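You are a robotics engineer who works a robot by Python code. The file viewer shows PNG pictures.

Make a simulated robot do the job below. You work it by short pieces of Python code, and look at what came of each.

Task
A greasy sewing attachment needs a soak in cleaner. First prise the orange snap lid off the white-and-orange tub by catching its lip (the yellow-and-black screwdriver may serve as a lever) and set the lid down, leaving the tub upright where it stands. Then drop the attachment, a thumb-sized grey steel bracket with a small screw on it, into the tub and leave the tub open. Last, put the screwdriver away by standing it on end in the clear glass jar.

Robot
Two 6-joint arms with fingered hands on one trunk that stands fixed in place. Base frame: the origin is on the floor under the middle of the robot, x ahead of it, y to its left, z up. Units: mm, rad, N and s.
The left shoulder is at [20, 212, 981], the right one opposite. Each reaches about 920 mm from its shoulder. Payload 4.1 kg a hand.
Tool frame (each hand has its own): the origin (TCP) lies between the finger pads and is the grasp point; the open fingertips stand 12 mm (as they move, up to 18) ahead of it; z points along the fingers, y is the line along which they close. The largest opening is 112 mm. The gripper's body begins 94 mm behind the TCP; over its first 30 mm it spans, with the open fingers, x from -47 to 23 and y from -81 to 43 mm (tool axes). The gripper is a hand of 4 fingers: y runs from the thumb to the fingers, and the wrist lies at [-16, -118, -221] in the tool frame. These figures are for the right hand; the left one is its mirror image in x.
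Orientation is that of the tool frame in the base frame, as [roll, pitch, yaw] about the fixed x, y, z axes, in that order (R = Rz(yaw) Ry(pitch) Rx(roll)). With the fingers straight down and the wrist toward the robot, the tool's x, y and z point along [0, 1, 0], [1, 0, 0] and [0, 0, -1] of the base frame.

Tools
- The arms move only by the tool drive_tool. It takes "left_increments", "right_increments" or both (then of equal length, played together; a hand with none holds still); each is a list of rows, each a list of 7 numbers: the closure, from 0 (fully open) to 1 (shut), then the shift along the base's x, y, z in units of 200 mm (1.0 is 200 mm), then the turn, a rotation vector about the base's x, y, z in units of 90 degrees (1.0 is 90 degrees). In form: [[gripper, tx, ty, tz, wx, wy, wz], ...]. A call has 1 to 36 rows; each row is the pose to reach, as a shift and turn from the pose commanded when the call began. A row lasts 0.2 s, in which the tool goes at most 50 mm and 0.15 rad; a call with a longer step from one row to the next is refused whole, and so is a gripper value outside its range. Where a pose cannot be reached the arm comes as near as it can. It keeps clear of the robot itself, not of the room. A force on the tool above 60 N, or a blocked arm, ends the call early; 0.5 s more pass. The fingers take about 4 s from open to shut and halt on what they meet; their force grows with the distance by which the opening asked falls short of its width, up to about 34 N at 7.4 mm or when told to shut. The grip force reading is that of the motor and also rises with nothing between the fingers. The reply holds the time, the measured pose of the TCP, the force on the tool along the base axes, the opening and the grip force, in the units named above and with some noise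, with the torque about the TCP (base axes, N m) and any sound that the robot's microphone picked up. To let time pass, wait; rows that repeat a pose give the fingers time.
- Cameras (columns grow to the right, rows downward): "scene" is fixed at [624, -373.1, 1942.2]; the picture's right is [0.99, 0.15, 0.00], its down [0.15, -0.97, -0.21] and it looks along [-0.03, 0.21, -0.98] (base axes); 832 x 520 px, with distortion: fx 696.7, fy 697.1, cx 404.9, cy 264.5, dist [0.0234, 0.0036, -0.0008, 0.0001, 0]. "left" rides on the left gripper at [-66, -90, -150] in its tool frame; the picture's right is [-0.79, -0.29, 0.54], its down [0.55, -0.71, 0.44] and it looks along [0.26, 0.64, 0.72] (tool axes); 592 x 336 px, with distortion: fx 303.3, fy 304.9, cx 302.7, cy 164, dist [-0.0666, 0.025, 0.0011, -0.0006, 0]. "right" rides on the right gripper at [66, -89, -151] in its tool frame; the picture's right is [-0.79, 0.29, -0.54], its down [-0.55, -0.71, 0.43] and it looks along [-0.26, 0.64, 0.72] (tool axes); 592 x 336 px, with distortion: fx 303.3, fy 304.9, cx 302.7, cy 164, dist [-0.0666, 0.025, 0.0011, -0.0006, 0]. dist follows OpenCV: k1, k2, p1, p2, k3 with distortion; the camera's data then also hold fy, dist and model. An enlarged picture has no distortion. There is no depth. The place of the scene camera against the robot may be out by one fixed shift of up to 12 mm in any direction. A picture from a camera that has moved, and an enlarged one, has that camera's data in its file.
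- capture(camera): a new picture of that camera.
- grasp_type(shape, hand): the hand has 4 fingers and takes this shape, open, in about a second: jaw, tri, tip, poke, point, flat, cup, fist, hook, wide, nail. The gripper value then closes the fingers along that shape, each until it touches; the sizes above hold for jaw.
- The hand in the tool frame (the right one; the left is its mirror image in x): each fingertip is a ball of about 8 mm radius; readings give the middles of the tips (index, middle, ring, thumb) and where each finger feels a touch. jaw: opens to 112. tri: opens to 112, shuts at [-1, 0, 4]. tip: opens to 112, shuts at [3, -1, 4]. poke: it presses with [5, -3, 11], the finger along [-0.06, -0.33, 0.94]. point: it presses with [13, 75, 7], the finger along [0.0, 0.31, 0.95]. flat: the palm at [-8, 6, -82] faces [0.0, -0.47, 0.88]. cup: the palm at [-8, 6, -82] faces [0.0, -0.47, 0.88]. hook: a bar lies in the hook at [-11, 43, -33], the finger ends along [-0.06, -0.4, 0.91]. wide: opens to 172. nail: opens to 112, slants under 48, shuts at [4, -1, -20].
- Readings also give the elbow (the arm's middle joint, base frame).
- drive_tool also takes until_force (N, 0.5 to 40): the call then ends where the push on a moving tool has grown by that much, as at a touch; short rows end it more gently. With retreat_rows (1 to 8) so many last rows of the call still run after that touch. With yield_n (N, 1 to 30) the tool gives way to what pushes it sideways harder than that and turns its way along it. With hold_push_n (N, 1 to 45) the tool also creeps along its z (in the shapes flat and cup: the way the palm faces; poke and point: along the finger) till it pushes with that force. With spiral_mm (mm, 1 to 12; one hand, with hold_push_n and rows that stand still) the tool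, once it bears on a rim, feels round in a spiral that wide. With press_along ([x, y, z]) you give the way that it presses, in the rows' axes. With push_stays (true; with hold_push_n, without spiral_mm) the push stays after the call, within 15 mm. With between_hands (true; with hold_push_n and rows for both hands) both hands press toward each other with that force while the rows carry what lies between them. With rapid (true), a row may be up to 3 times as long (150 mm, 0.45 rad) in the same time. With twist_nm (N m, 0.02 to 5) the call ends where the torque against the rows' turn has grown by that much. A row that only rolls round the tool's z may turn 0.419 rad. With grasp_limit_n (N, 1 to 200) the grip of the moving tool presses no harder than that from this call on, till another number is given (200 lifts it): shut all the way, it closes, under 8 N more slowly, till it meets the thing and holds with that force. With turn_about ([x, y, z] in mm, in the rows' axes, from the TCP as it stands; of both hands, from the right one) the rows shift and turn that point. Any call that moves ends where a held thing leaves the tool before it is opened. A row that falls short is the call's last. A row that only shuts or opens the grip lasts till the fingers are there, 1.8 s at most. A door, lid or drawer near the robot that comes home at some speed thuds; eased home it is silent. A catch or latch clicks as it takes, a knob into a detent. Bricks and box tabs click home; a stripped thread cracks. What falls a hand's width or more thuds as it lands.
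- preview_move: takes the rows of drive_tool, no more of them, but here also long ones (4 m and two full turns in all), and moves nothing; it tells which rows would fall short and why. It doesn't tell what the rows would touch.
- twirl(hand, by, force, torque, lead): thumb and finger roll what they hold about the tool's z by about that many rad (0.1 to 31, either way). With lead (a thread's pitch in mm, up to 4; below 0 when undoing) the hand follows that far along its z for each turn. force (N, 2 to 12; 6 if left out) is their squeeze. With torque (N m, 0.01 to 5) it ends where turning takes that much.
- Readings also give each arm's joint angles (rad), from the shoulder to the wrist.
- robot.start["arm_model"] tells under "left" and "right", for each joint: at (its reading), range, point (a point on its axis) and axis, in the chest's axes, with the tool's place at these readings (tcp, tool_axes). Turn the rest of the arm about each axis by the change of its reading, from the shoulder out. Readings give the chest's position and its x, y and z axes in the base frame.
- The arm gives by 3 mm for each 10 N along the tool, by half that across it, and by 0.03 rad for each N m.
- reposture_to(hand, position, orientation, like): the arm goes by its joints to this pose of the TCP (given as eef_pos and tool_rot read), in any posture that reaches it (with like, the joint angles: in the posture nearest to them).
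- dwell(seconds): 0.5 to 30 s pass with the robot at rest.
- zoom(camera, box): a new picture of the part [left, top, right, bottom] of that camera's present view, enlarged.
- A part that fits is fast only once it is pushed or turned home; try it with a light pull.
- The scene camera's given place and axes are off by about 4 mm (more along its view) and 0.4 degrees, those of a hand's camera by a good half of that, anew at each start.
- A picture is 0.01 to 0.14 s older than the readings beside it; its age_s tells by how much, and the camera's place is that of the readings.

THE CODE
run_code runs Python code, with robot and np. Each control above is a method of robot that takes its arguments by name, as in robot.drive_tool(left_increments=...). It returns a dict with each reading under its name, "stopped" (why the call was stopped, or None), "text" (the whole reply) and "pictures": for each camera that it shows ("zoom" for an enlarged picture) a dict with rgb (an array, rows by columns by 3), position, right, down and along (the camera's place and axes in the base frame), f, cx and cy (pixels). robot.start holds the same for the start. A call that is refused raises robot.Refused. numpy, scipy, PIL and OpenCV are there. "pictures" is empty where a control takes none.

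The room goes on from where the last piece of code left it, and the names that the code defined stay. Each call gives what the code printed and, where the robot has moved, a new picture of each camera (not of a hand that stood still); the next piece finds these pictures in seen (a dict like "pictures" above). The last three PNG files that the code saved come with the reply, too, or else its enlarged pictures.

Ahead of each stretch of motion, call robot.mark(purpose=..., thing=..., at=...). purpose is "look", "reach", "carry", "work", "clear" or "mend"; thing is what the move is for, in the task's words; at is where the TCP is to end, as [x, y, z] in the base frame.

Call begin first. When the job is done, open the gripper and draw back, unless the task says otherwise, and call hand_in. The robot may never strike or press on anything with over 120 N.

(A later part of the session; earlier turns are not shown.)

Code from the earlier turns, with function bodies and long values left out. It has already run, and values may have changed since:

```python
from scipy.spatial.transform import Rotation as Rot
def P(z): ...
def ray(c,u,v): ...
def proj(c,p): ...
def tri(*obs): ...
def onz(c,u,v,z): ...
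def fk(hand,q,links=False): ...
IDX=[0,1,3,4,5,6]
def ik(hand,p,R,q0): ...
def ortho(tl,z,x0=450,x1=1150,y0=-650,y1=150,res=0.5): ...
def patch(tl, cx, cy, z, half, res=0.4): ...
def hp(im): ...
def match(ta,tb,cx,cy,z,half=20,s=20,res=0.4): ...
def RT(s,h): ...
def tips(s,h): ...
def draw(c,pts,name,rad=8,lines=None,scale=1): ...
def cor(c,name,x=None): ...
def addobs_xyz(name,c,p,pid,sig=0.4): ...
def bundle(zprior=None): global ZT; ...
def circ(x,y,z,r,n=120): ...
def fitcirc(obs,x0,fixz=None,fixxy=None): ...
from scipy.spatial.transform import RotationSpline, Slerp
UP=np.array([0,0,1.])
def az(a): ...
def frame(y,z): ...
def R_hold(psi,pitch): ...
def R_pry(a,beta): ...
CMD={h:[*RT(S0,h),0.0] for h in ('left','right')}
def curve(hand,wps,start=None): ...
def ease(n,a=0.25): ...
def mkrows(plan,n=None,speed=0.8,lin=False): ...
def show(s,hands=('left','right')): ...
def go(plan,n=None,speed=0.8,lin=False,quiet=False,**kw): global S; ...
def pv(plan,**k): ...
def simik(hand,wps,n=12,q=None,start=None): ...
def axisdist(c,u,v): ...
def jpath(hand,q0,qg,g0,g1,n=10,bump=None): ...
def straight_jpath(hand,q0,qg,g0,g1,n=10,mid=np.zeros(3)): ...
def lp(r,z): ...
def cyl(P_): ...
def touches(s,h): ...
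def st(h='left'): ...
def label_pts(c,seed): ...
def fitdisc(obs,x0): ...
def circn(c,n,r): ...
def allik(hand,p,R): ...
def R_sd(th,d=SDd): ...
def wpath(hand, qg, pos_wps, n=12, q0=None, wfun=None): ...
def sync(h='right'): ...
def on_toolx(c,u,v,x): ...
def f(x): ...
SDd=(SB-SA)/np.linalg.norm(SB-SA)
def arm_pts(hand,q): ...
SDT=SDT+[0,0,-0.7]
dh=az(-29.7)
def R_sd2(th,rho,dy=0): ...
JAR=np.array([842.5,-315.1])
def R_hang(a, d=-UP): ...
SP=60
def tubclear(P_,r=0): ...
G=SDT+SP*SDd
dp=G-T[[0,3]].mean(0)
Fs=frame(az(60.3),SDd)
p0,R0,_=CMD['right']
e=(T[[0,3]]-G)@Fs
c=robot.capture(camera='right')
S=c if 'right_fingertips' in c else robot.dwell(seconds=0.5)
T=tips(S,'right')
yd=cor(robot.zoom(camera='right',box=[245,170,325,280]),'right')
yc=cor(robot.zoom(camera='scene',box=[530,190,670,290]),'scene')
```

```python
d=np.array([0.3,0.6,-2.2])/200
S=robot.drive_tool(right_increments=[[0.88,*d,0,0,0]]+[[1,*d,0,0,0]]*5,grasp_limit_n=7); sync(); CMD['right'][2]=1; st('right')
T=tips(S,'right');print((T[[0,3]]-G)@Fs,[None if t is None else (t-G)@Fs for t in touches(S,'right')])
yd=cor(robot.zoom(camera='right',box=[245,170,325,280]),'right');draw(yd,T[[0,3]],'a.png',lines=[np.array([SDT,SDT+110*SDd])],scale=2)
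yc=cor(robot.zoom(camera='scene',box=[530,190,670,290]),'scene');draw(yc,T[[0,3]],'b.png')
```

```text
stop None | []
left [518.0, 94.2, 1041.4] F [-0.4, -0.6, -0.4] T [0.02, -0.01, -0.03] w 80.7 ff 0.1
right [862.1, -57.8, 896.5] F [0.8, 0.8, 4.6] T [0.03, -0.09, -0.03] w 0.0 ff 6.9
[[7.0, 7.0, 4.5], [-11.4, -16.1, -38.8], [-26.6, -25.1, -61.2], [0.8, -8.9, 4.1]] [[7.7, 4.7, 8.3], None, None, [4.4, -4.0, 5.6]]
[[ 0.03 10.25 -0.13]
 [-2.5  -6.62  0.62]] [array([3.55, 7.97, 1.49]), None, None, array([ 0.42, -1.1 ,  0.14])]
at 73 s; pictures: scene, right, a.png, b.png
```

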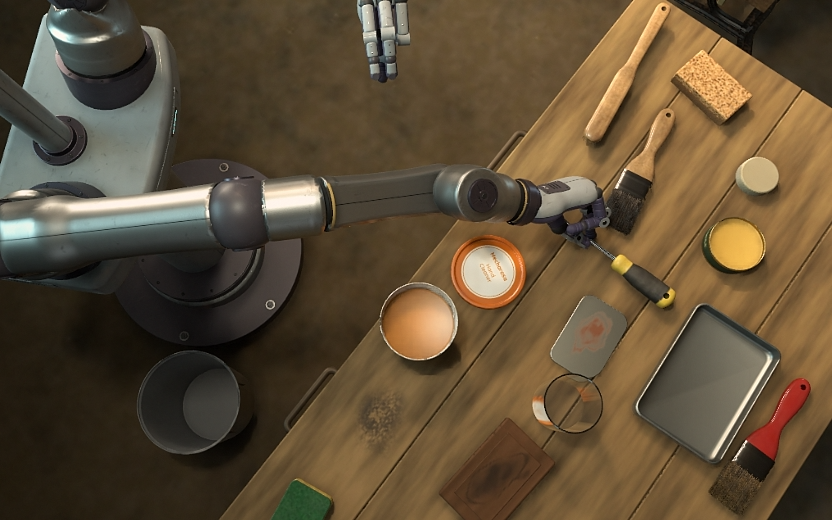

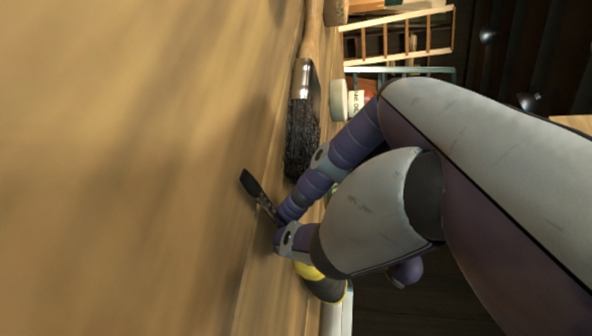

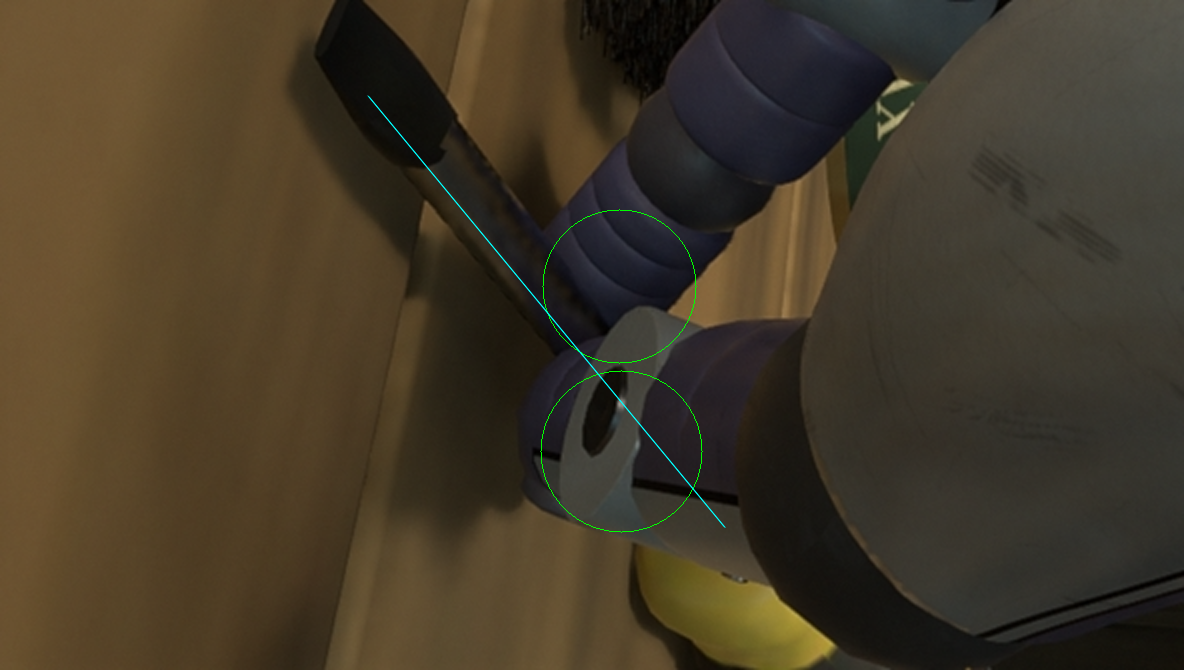

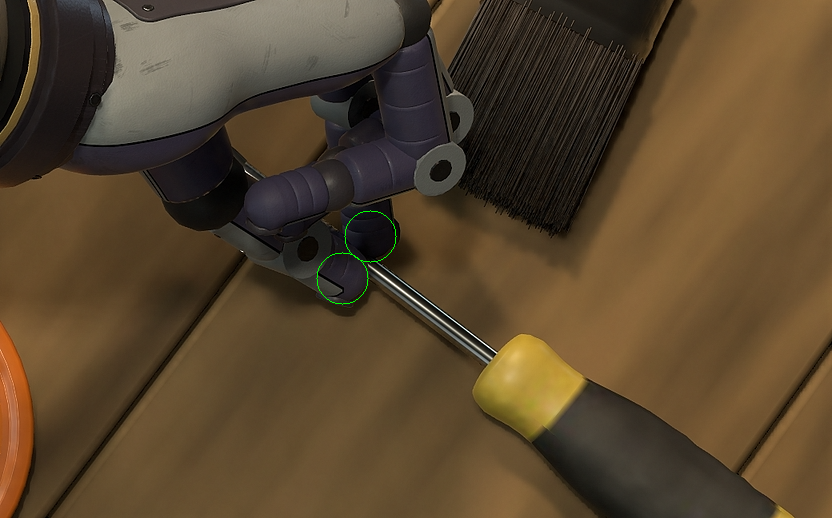

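```python
robot.mark(purpose='carry',thing='yellow-and-black screwdriver',at=[842,-315,1040])
p0,R0,_=CMD['right']
go({'right':[(p0+[0,0,14],R0,1)]},n=5,quiet=True); st('right')
def pinch_info():
    T=tips(S,'right')[[0,3]]; c=T.mean(0); tt=touches(S,'right')
    print('centre',c,'tips',(T-c)@Fs,'touch',[None if t is None else (t-c)@Fs for t in tt])
    return T
T=pinch_info()
yd=cor(robot.zoom(camera='right',box=[235,160,345,300]),'right');draw(yd,T,'a.png',scale=2)
yc=cor(robot.zoom(camera='scene',box=[530,200,690,320]),'scene');draw(yc,T,'b.png')
```

```text
stop None | []
left [518.1, 94.2, 1041.4] F [0.1, -0.3, 0.1] T [-0.01, 0.02, -0.03] w 80.7 ff 0.1
right [862.0, -57.9, 907.4] F [-0.4, -1.1, -0.6] T [0.02, -0.03, 0.0] w 0.0 ff 2.9
[[7.0, 7.0, 4.5], [-11.2, -17.9, -44.0], [-27.0, -23.3, -56.7], [1.0, -9.7, 4.1]] [[5.5, 1.2, 5.3], None, None, [4.1, -5.0, 6.1]]
centre [861.72 -58.47 901.41] tips [[ 1.19  8.79 -0.21]
 [-1.19 -8.79  0.21]] touch [array([1.44, 2.76, 0.16]), None, None, array([ 1.81, -3.63,  0.38])]
at 75 s; pictures: scene, right, a.png, b.png
```

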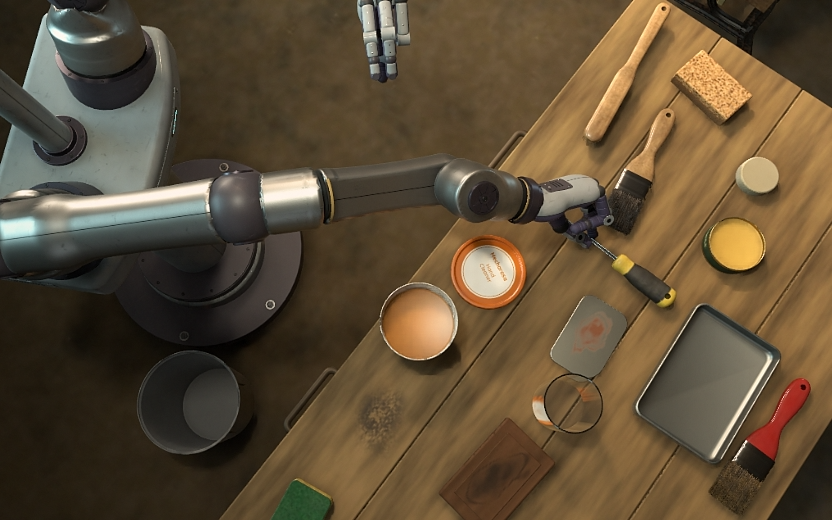

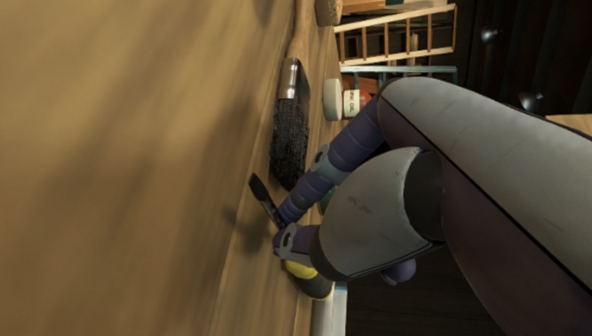

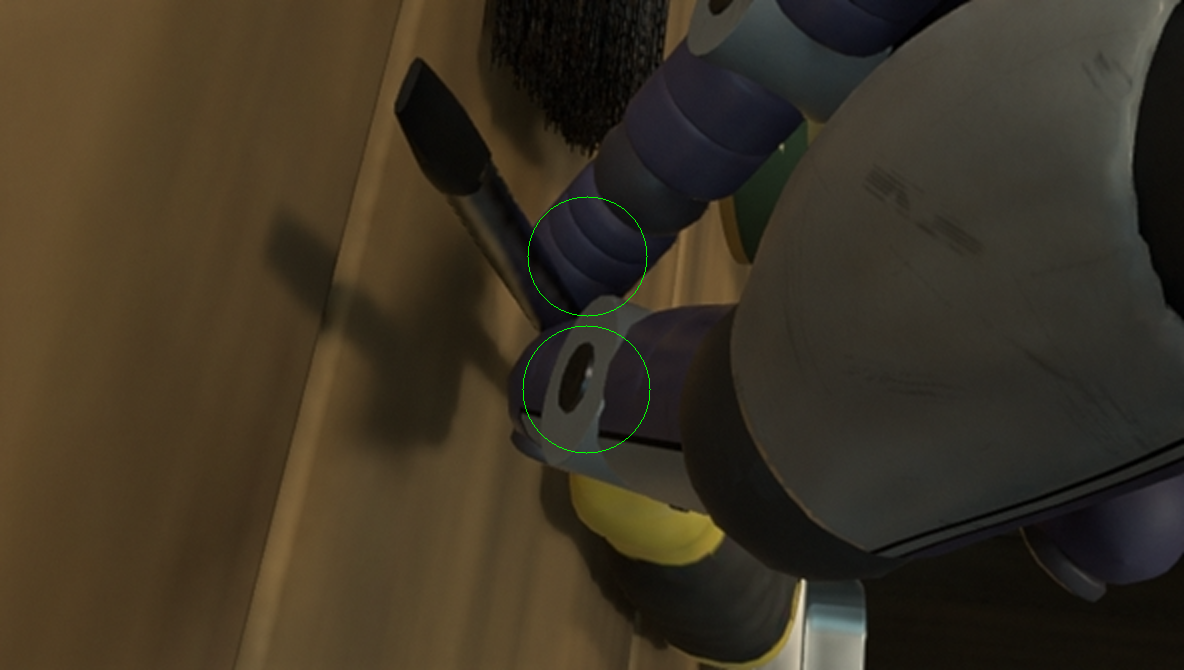

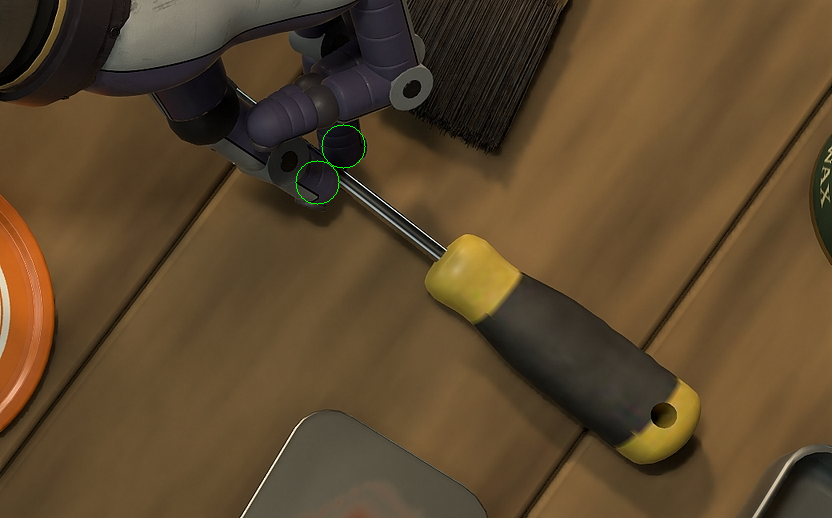

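```python
S=robot.drive_tool(right_increments=[[1,0,0,0,0,0,0]]*5,grasp_limit_n=11); st('right'); print(S.get('right_mean force'))
T=pinch_info()
yd=cor(robot.zoom(camera='right',box=[235,160,345,300]),'right');draw(yd,T,'a.png',scale=2)
```

```text
stop None | []
left [518.1, 94.2, 1041.3] F [-0.1, 1.1, 0.0] T [0.0, -0.03, -0.03] w 80.7 ff 0.1
right [861.9, -57.9, 907.5] F [-0.8, -0.9, -1.0] T [0.03, 0.0, 0.02] w 0.0 ff 4.6
[[6.1, 6.3, 5.5], [-10.8, -18.3, -47.2], [-28.1, -24.1, -60.8], [0.6, -9.7, 4.0]] [[5.6, 1.3, 5.9], None, None, [4.8, -4.9, 6.2]]
[0.15, 0.01, -0.55]
centre [861.94 -59.26 901.6 ] tips [[ 1.48  8.36  0.26]
 [-1.48 -8.36 -0.26]] touch [array([ 2.01,  3.36, -0.17]), None, None, array([ 2.4 , -2.86, -0.72])]
at 76 s; pictures: scene, a.png
```

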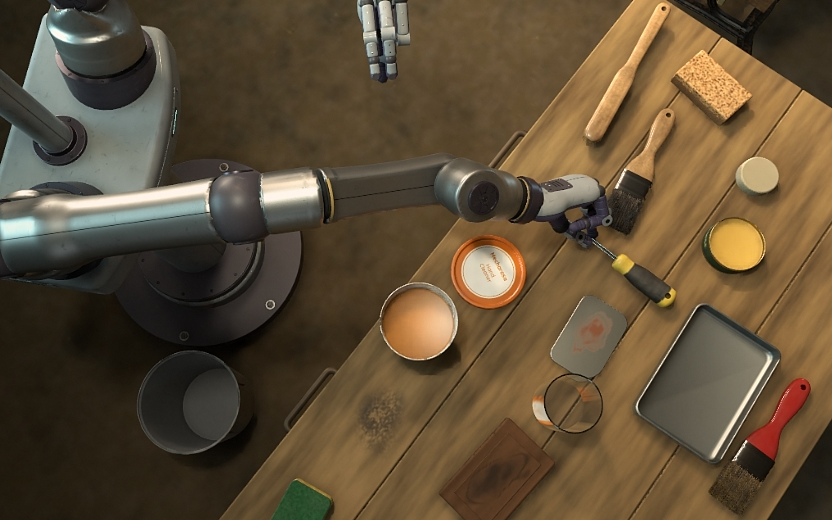

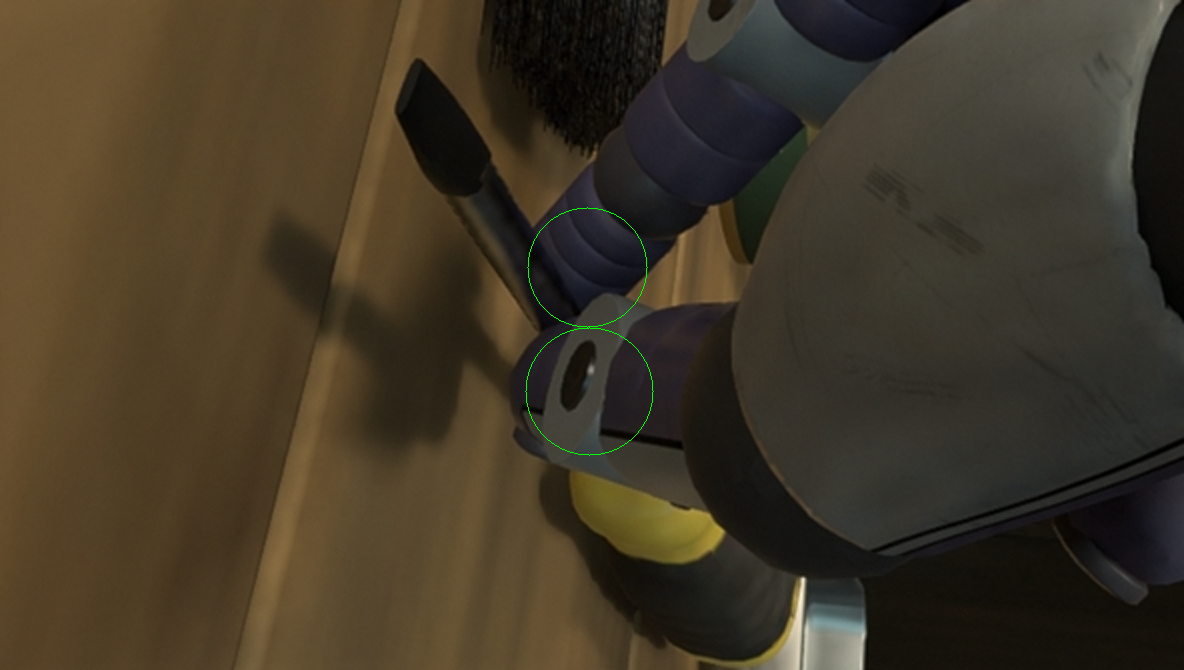

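```python
PT3=np.array([-1,0,4.])
for D in (110,130,150,170):
    for th in (18,22,26,30,34):
        R=R_sd2(th,10,0); g=SDT+126*SDd-D*dh+[0,0,1]
        q,e=ik('right',g-R@PT3,R,S['right_joint angles']); q2,e2=ik('right',g-R@PT3+[0,0,40],R,q)
        if e<0.1 and e2<0.1:
            hh=(np.array([[7,21,4],[-11,21,4],[0,-21,3]])-PT3)@R.T@Fs
            print(D,th,q[IDX],q2[3].round(2),hh.round(1).tolist());break
for th in (22,26):
    R=R_sd2(th,10); h_t=R.T@SDd; u_t=R.T@az(60.3)
    for a in (-45,-55,-65):
        R=R_hang(a); out=[]
        for z in (1090,990):
            q,e=ik('right',np.r_[JAR,z]-R@PT3,R,[0,1,0,0.8,-1,0.6,2]);pts,axs=arm_pts('right',q); hub=pts[4]+axs[4]*((pts[5]-pts[4])@axs[4])
            print(th,a,z,q[IDX],round(e,1),'hub',hub.round(),'w',pts[5].round(),round(tubclear(hub,50)),round(tubclear(pts[5],50)))
```

```text
110 34 [-0.33  1.23  0.77 -0.63  0.38 -0.42] 0.59 [[2.2, 22.1, -3.6], [-7.1, 18.9, 11.5], [1.6, -20.5, -4.5]]
130 30 [-0.34  1.2   0.79 -0.53  0.42 -0.46] 0.63 [[2.0, 22.1, -3.7], [-6.3, 18.9, 11.9], [1.3, -20.5, -4.6]]
150 26 [-0.36  1.17  0.81 -0.44  0.47 -0.49] 0.66 [[1.7, 22.1, -3.9], [-5.5, 18.9, 12.3], [1.0, -20.5, -4.6]]
170 22 [-0.37  1.15  0.82 -0.36  0.52 -0.51] 0.68 [[1.4, 22.1, -4.0], [-4.6, 18.9, 12.7], [0.6, -20.5, -4.7]]
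22 -45 1090 [0.05 0.89 0.7  0.   0.37 1.11] 0.0 hub [ 613. -321. 1193.] w [ 610. -380. 1172.] 173 169
22 -45 990 [ 0.14  0.91  1.14 -0.75 -0.12  1.83] 0.0 hub [ 597. -321. 1052.] w [ 610. -380. 1072.] 38 85
22 -55 1090 [ 0.12  0.79  1.15 -1.84  0.09  2.99] 2.9 hub [ 581. -333. 1118.] w [ 604. -339. 1175.] 104 160
22 -55 990 [ 0.24  0.9   1.02  2.85  0.03 -1.74] 4.7 hub [ 593. -393. 1067.] w [ 601. -331. 1072.] 93 59
22 -65 1090 [ 0.04  0.79  1.16 -1.75  0.33  2.99] 8.9 hub [ 584. -289. 1126.] w [ 608. -299. 1183.] 105 162
22 -65 990 [ 0.09  0.91  1.15 -1.76  0.3   2.99] 33.1 hub [ 598. -296. 1059.] w [ 628. -306. 1113.] 37 92
26 -45 1090 [ 0.03  0.91  0.63 -0.11  0.46  1.18] 0.0 hub [ 616. -314. 1201.] w [ 614. -375. 1186.] 180 181
26 -45 990 [ 0.13  0.9   1.13 -0.92 -0.05  1.96] 0.0 hub [ 597. -322. 1058.] w [ 614. -375. 1086.] 43 93
26 -55 1090 [ 0.05  0.8   1.1  -1.32  0.19  2.46] 0.0 hub [ 588. -300. 1138.] w [ 607. -335. 1186.] 117 169
26 -55 990 [ 0.16  0.89  1.16 -1.9   0.1   2.99] 16.5 hub [ 591. -336. 1052.] w [ 621. -339. 1107.] 45 94
26 -65 1090 [ 0.02  0.79  1.17 -1.7   0.36  2.92] 0.0 hub [ 584. -281. 1130.] w [ 607. -294. 1186.] 108 164
26 -65 990 [ 0.08  0.9   1.18 -1.78  0.34  2.99] 22.0 hub [ 595. -291. 1059.] w [ 625. -299. 1113.] 38 92
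at 76 s; pictures: none, as the robot has not moved
```

```python
sync();sync('left');p0,R0,_=CMD['right']
pe=p0-128*dh+[0,0,-9]
planR=[(p0-95*dh+[0,0,-1],R0,1),(pe,R0,1)]
planL=[(np.array([490,185,1060.]),R_pry(100,27),0.0)]
simik('right',planR,n=4)
r=robot.preview_move(**mkrows({'right':planR,'left':planL},n=11)); print(r['text'][:100])
if r['text'].startswith('every row'):
    robot.mark(purpose='carry',thing='yellow-and-black screwdriver (draw it into reach)',at=pe.tolist())
    go({'right':planR,'left':planL},n=11,quiet=True); st('right'); T=pinch_info(); print(S['right_joint angles'])
    yc=cor(robot.zoom(camera='scene',box=[480,160,660,280]),'scene')
```

```text
0.25 [834. -42. 907.] [-0.26  1.18  1.03 -1.87  0.28  0.71] 0.0 elb [ 366. -164. 1115.] w5 [ 635.  -49. 1061.] w6 [ 695.  -40. 1027.]
0.5 [806. -26. 907.] [-0.27  1.1   1.2  -2.12  0.33  0.99] 0.0 elb [ 356. -171. 1139.] w5 [ 607.  -33. 1061.] w6 [ 667.  -25. 1026.]
0.75 [778. -10. 906.] [-0.29  1.05  1.33 -2.25  0.39  1.14] 0.0 elb [ 347. -172. 1159.] w5 [ 579.  -18. 1060.] w6 [ 639.   -9. 1026.]
1.0 [751.   6. 898.] [-0.32  1.02  1.45 -2.35  0.46  1.27] 0.0 elb [ 339. -169. 1171.] w5 [ 552.   -2. 1052.] w6 [ 612.    7. 1018.]
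every row is in reach
left fingertips at the last pose, as now bent (base frame): [[486.0, 158.0, 10
stop None | []
left [492.4, 185.3, 1060.2] F [-0.2, -0.2, 0.3] T [-0.01, 0.02, 0.0] w 112.0 ff 0.0
right [750.7, 5.7, 897.4] F [-0.9, 0.3, 0.3] T [0.01, -0.05, 0.0] w 0.0 ff 4.6
[[7.0, 6.9, 5.3], [-11.0, -19.1, -51.3], [-28.4, -24.3, -61.7], [0.0, -8.8, 4.2]] [[6.3, 1.9, 5.4], None, None, [3.7, -4.3, 6.3]]
centre [751.19   4.99 891.49] tips [[ 1.82  8.41 -0.42]
 [-1.82 -8.41  0.42]] touch [array([ 2.01,  3.39, -0.92]), None, None, array([ 1.67, -3.29,  0.2 ])]
[-0.318, 1.019, 0.0, 1.452, -2.358, 0.466, 1.281]
at 79 s; pictures: scene, right, left, 228_zoom.png
```

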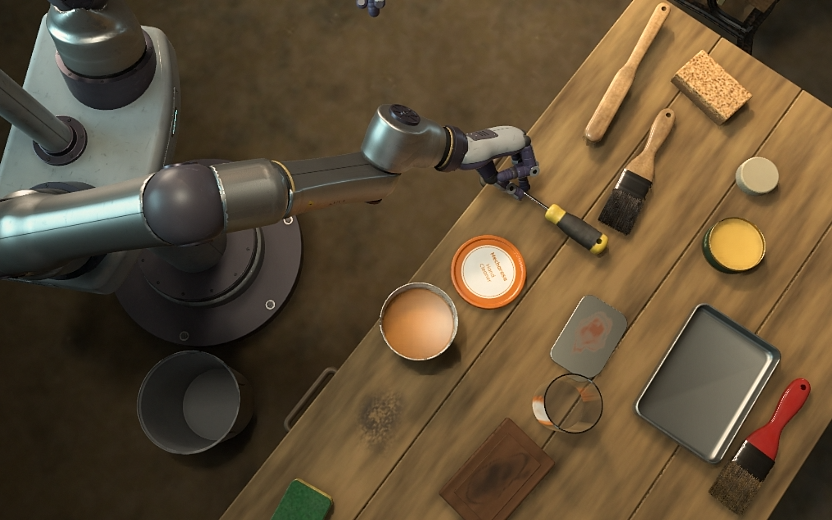

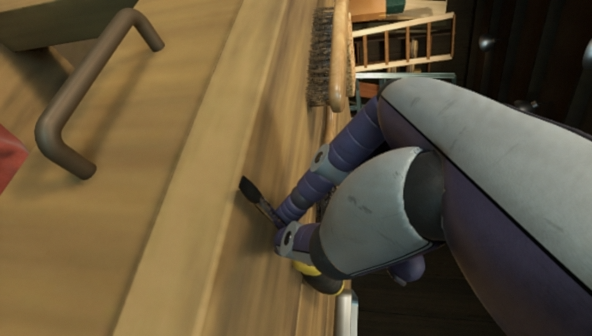

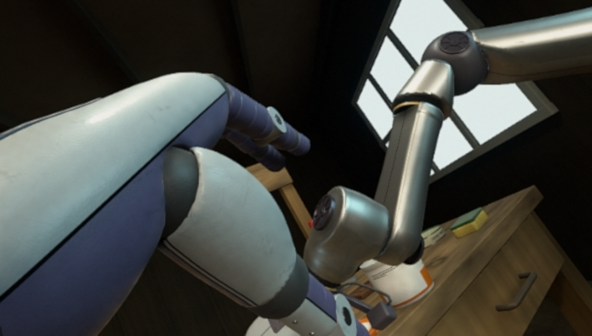

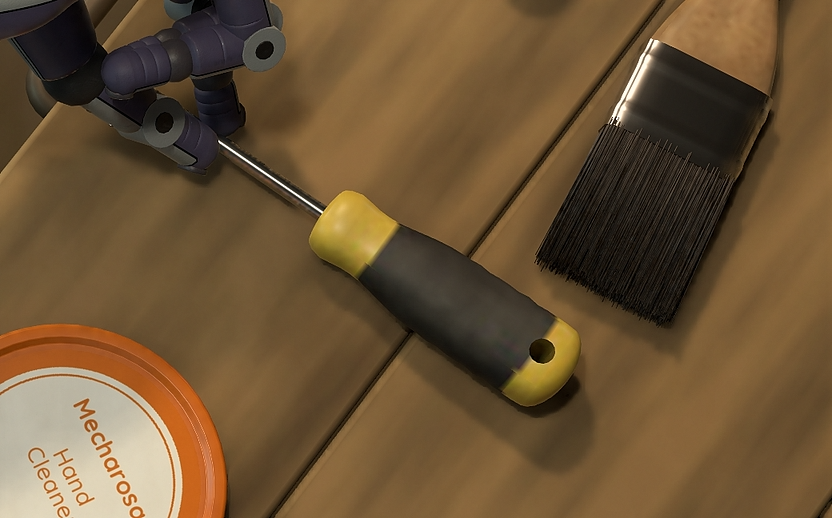

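```python
sync();p0,R0,_=CMD['right']
col=onz(yc,324,211,891.5); butt=onz(yc,567,384,895.5); d2=(butt-col)/np.linalg.norm(butt-col);print(col,butt,d2,np.degrees(np.arctan2(d2[1],d2[0])))
G2=col+17*d2
R3=R_sd2(31,7,3); p3=G2+[0,0,1.5]-R3@PT3
robot.mark(purpose='reach',thing='handle of the yellow-and-black screwdriver',at=p3.tolist())
S=robot.drive_tool(right_increments=[[0.8,0,0,0,0,0,0]]); CMD['right'][2]=0.8
sl=Slerp([0,1],Rot.from_matrix([R0,R3]))
planR=[(p0+10*dh+[0,0,20],sl(0.3).as_matrix(),0.65),(p3-6*dh+[0,0,32],R3,0.4)]
simik('right',planR+[(p3,R3,0.6)],n=5)
r=robot.preview_move(**mkrows({'right':planR},n=8)); print(r['text'][:100])
if r['text'].startswith('every row'):
    go({'right':planR},n=8,quiet=True)
    S=robot.grasp_type(shape='tri',hand='right'); CMD['right'][2]=0; st('right'); print(S['right_joint angles'])
    yc=cor(robot.zoom(camera='scene',box=[480,160,660,280]),'scene')
    yd=cor(robot.zoom(camera='right',box=[140,100,360,320]),'right')
    L=[np.array([col-110*d2,butt])];draw(yc,[G2],'a.png',lines=L,rad=3);draw(yd,[G2],'b.png',lines=L,rad=3,scale=2)
```

```text
[795.77 -18.1  891.5 ] [887.6  -70.65 895.5 ] [ 0.87 -0.5   0.04] -29.776340838129546
0.2 [758.   1. 916.] [-0.31  1.    1.39 -2.17  0.33  1.09] 0.0 elb [ 336. -175. 1178.] w5 [ 569.  -19. 1081.] w6 [ 627.   -7. 1043.]
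0.4 [773.  -6. 923.] [-0.33  1.01  1.28 -1.64  0.23  0.57] 0.0 elb [ 338. -168. 1173.] w5 [ 598.  -43. 1100.] w6 [ 652.  -26. 1059.]
0.6 [793. -17. 927.] [-0.37  1.13  0.84 -0.49  0.44 -0.57] 0.0 elb [ 348. -134. 1142.] w5 [ 633.  -68. 1115.] w6 [ 683.  -47. 1071.]
0.8 [804. -23. 927.] [-0.36  1.25  0.52 -0.29  0.64 -0.79] 0.0 elb [ 361. -121. 1104.] w5 [ 650.  -79. 1118.] w6 [ 699.  -57. 1073.]
1.0 [808. -25. 897.] [-0.34  1.26  0.58 -0.29  0.56 -0.78] 0.0 elb [ 365. -125. 1096.] w5 [ 654.  -81. 1087.] w6 [ 702.  -59. 1042.]
every row is in reach
right fingertips at the last pose, as now bent (base frame): [[809.0, -4.0, 92
stop None | []
left [492.5, 185.2, 1060.1] F [0.9, -0.4, 0.3] T [0.02, 0.0, 0.01] w 112.0 ff 0.1
right [801.6, -22.5, 930.0] F [0.0, 0.1, 0.2] T [-0.03, 0.03, -0.01] w 102.3 ff 0.1
[[12.0, 62.7, 4.1], [-10.7, 56.2, 4.9], [-26.8, -20.9, -45.8], [-0.7, -63.6, 1.7]] None
[-0.361, 1.222, 0.0, 0.567, -0.304, 0.62, -0.77]
at 83 s; pictures: scene, right, a.png, b.png
```

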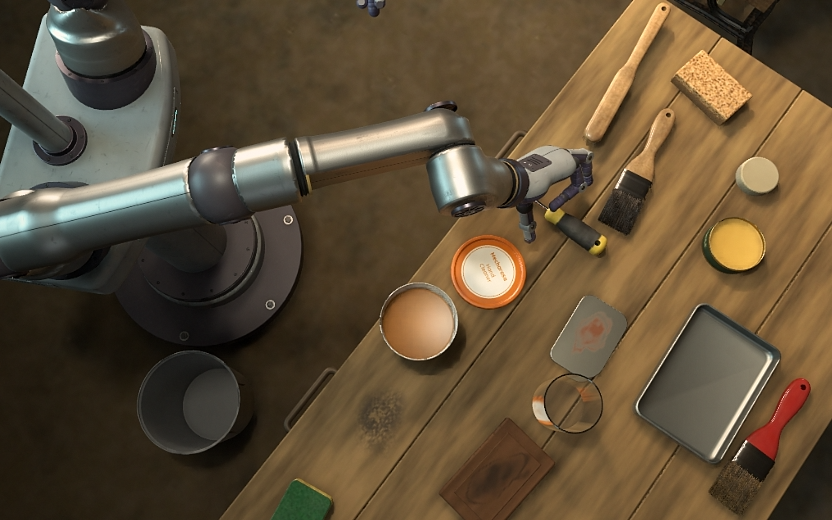

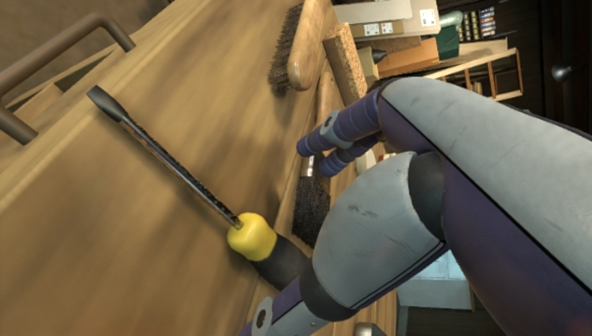

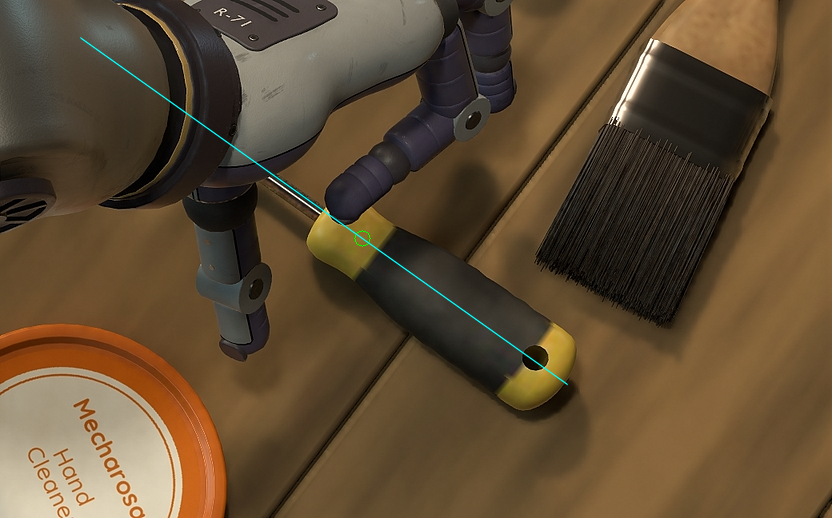

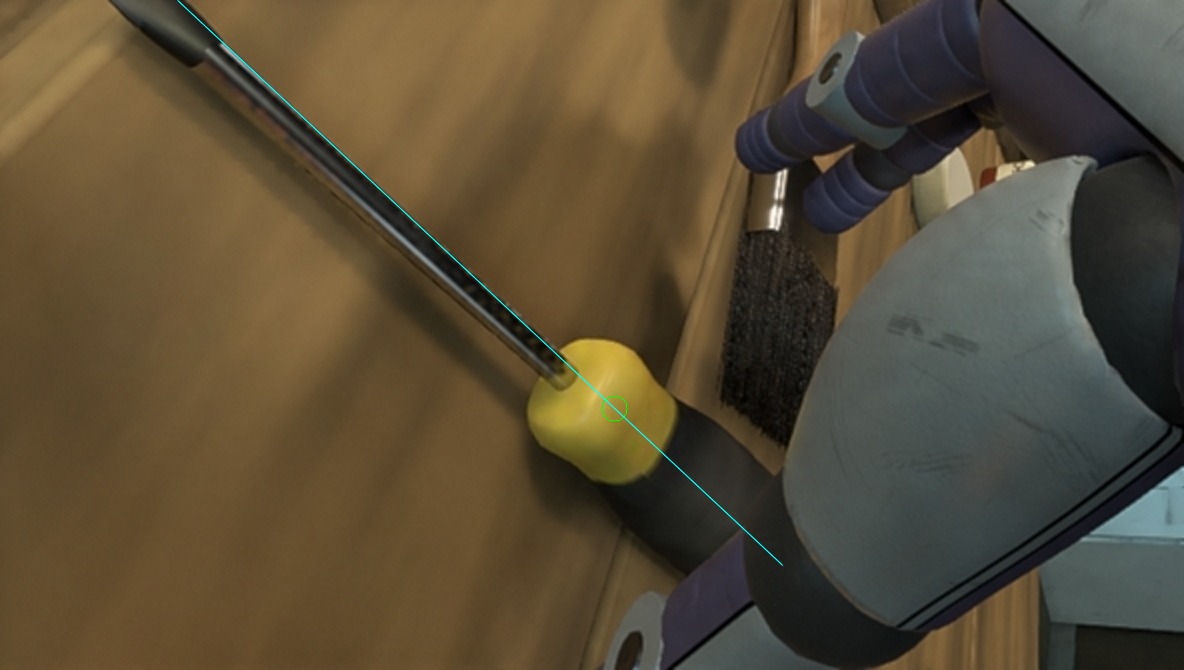

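```python
col=onz(yc,321,215,890.7); butt=onz(yc,561,390,895.); d2=(butt-col)/np.linalg.norm(butt-col);print(col,butt,np.degrees(np.arctan2(d2[1],d2[0])))
G2=col+19*d2; F2=frame(np.cross(UP,d2),d2)
R3=R_sd2(32.5,8,3); p3=G2+[0,0,0.3]-R3@PT3
sync();p0,R0,_=CMD['right']; CMD['right'][2]=0.55
r=robot.preview_move(**mkrows({'right':[(p3,R3,0.66)]},n=14)); print(r['text'][:100])
if r['text'].startswith('every row'):
    go({'right':[(p3,R3,0.66)]},n=14,quiet=True); st('right')
    T=tips(S,'right');print((T[[0,1,3]]-G2)@F2)
    yd=cor(robot.zoom(camera='right',box=[220,140,360,300]),'right');draw(yd,T[[0,1,3]],'b.png',lines=[np.array([col-110*d2,butt])],scale=2)
```

```text
[794.98 -19.5  890.7 ] [885.8  -73.02 895.  ] -30.50979746462066
every row is in reach
right fingertips at the last pose, as now bent (base frame): [[838.0, 30.0, 88
stop None | []
left [492.4, 185.2, 1060.1] F [-0.9, 0.1, 0.8] T [0.0, -0.04, 0.03] w 112.0 ff 0.1
right [809.1, -28.6, 895.3] F [-1.7, 1.0, 3.4] T [0.01, 0.09, 0.01] w 38.0 ff 0.1
[[8.4, 27.0, 5.1], [-11.1, 26.6, 3.4], [-27.2, -20.3, -45.1], [-0.6, -28.3, 3.4]] [[12.7, 29.4, 12.3], None, None, [2.9, -31.6, 13.6]]
[[  2.66  27.1   -5.41]
 [ -8.41  25.06  10.6 ]
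 [  0.83 -28.77  -1.26]]
at 88 s; pictures: scene, right, b.png
```

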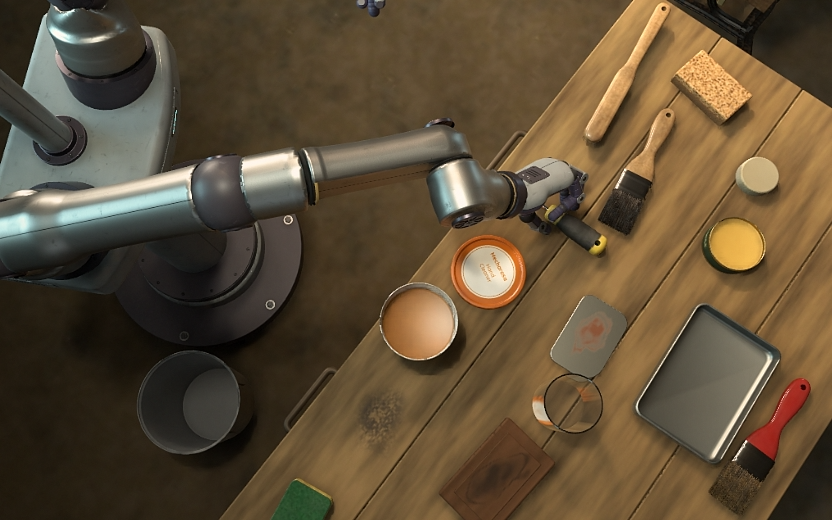

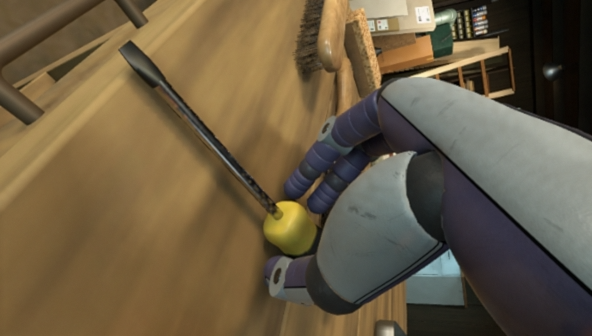

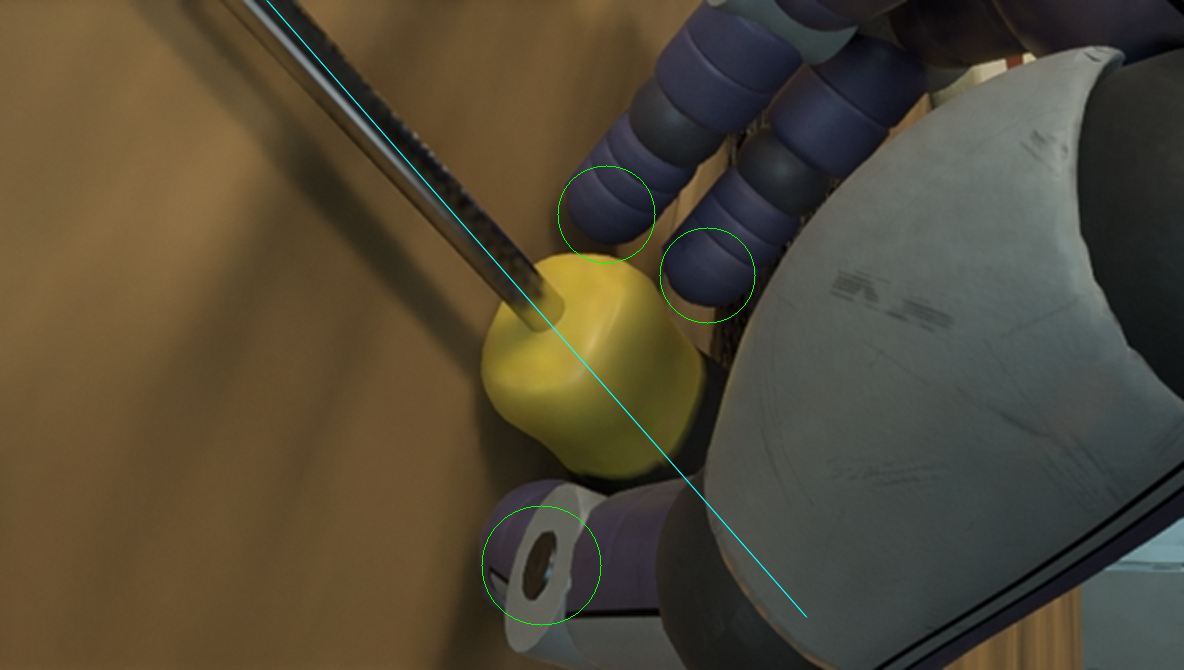

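```python
S=robot.drive_tool(right_increments=[[1,0,0,0.5/200,0,0,0]]*6,grasp_limit_n=14); sync(); CMD['right'][2]=1; st('right')
T=tips(S,'right');print((T[[0,1,3]]-G2)@F2,[None if t is None else (t-G2)@F2 for t in touches(S,'right')])
yd=cor(robot.zoom(camera='right',box=[220,140,360,300]),'right');draw(yd,T[[0,1,3]],'b.png',lines=[np.array([col-110*d2,butt])],scale=2)
yc=cor(robot.zoom(camera='scene',box=[480,160,660,280]),'scene');draw(yc,[],'a.png',lines=[np.array([col-110*d2,butt])])
```

```text
stop None | []
left [492.5, 185.2, 1060.1] F [-0.3, 0.6, 0.4] T [0.01, 0.01, -0.02] w 112.0 ff 0.0
right [809.5, -28.6, 896.3] F [-0.3, 0.1, 2.5] T [0.06, -0.06, 0.01] w 19.7 ff 13.9
[[7.8, 16.6, 4.4], [-11.3, 15.3, 4.3], [-27.4, -23.9, -63.1], [1.4, -20.5, 3.0]] [[9.4, 14.9, 6.9], [-11.8, 10.7, 5.2], None, [1.9, -13.9, 2.7]]
[[  1.47  16.89  -5.41]
 [ -7.91  14.03  11.03]
 [ -0.02 -20.64  -2.4 ]] [array([ 4.56, 15.43, -5.64]), array([-7.02,  9.45, 11.68]), None, array([ -0.54, -14.04,  -2.66])]
at 90 s; pictures: scene, right, b.png, a.png
```

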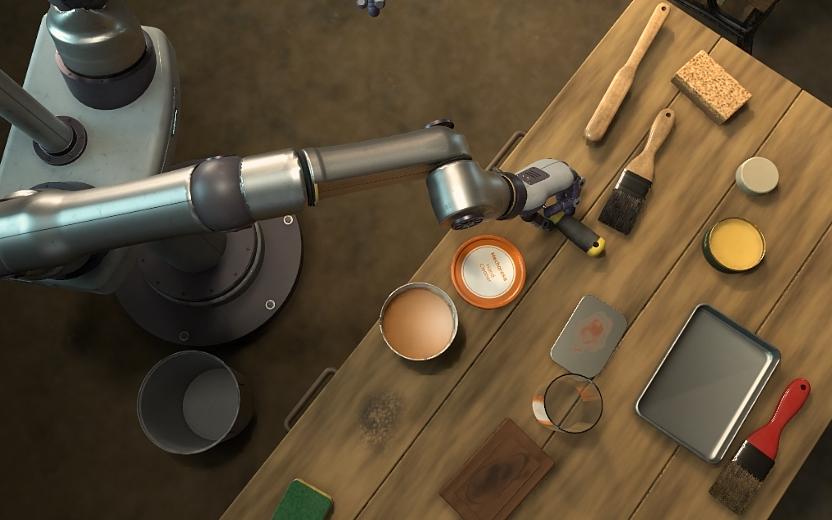

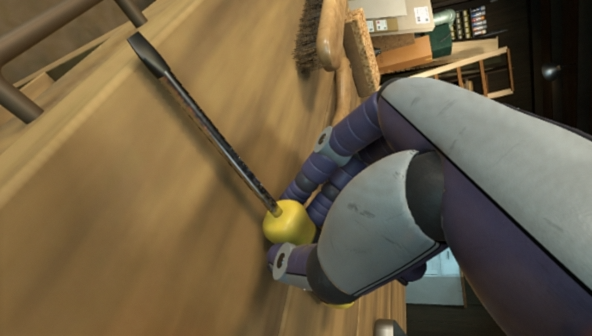

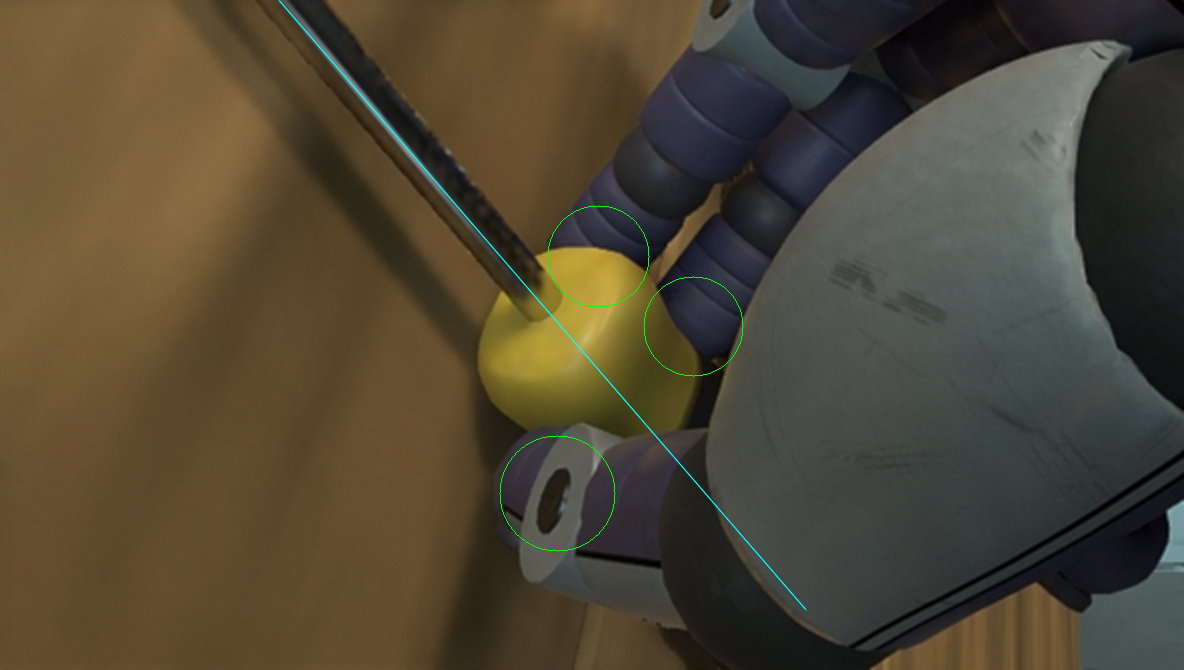

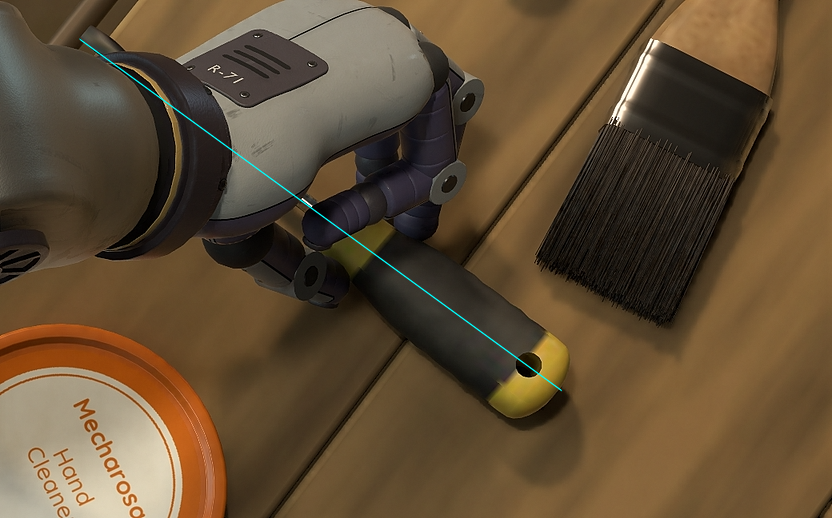

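```python
robot.mark(purpose='carry',thing='yellow-and-black screwdriver',at=[840,-317,992])
p0,R0,_=CMD['right']
go({'right':[(p0+[-6,-3,35],R0,1)]},n=6,quiet=True); st('right')
yd=cor(robot.zoom(camera='right',box=[100,10,400,330]),'right')
yc=cor(robot.zoom(camera='scene',box=[480,150,660,280]),'scene')
draw(yd,[],'b.png',scale=2);draw(yc,[],'a.png')
```

```text
stop None | []
left [492.5, 185.3, 1060.1] F [1.1, -0.3, 0.1] T [0.01, -0.02, -0.01] w 112.0 ff 0.1
right [804.3, -30.8, 928.1] F [0.0, 0.1, -1.3] T [0.01, -0.02, 0.01] w 20.3 ff 14.0
[[7.0, 16.9, 4.5], [-11.3, 15.3, 4.3], [-27.4, -23.9, -63.1], [0.2, -20.4, 2.6]] [[6.6, 11.1, 4.0], [-11.6, 10.8, 4.7], None, [0.2, -14.9, 2.5]]
at 92 s; pictures: scene, right, b.png, a.png
```

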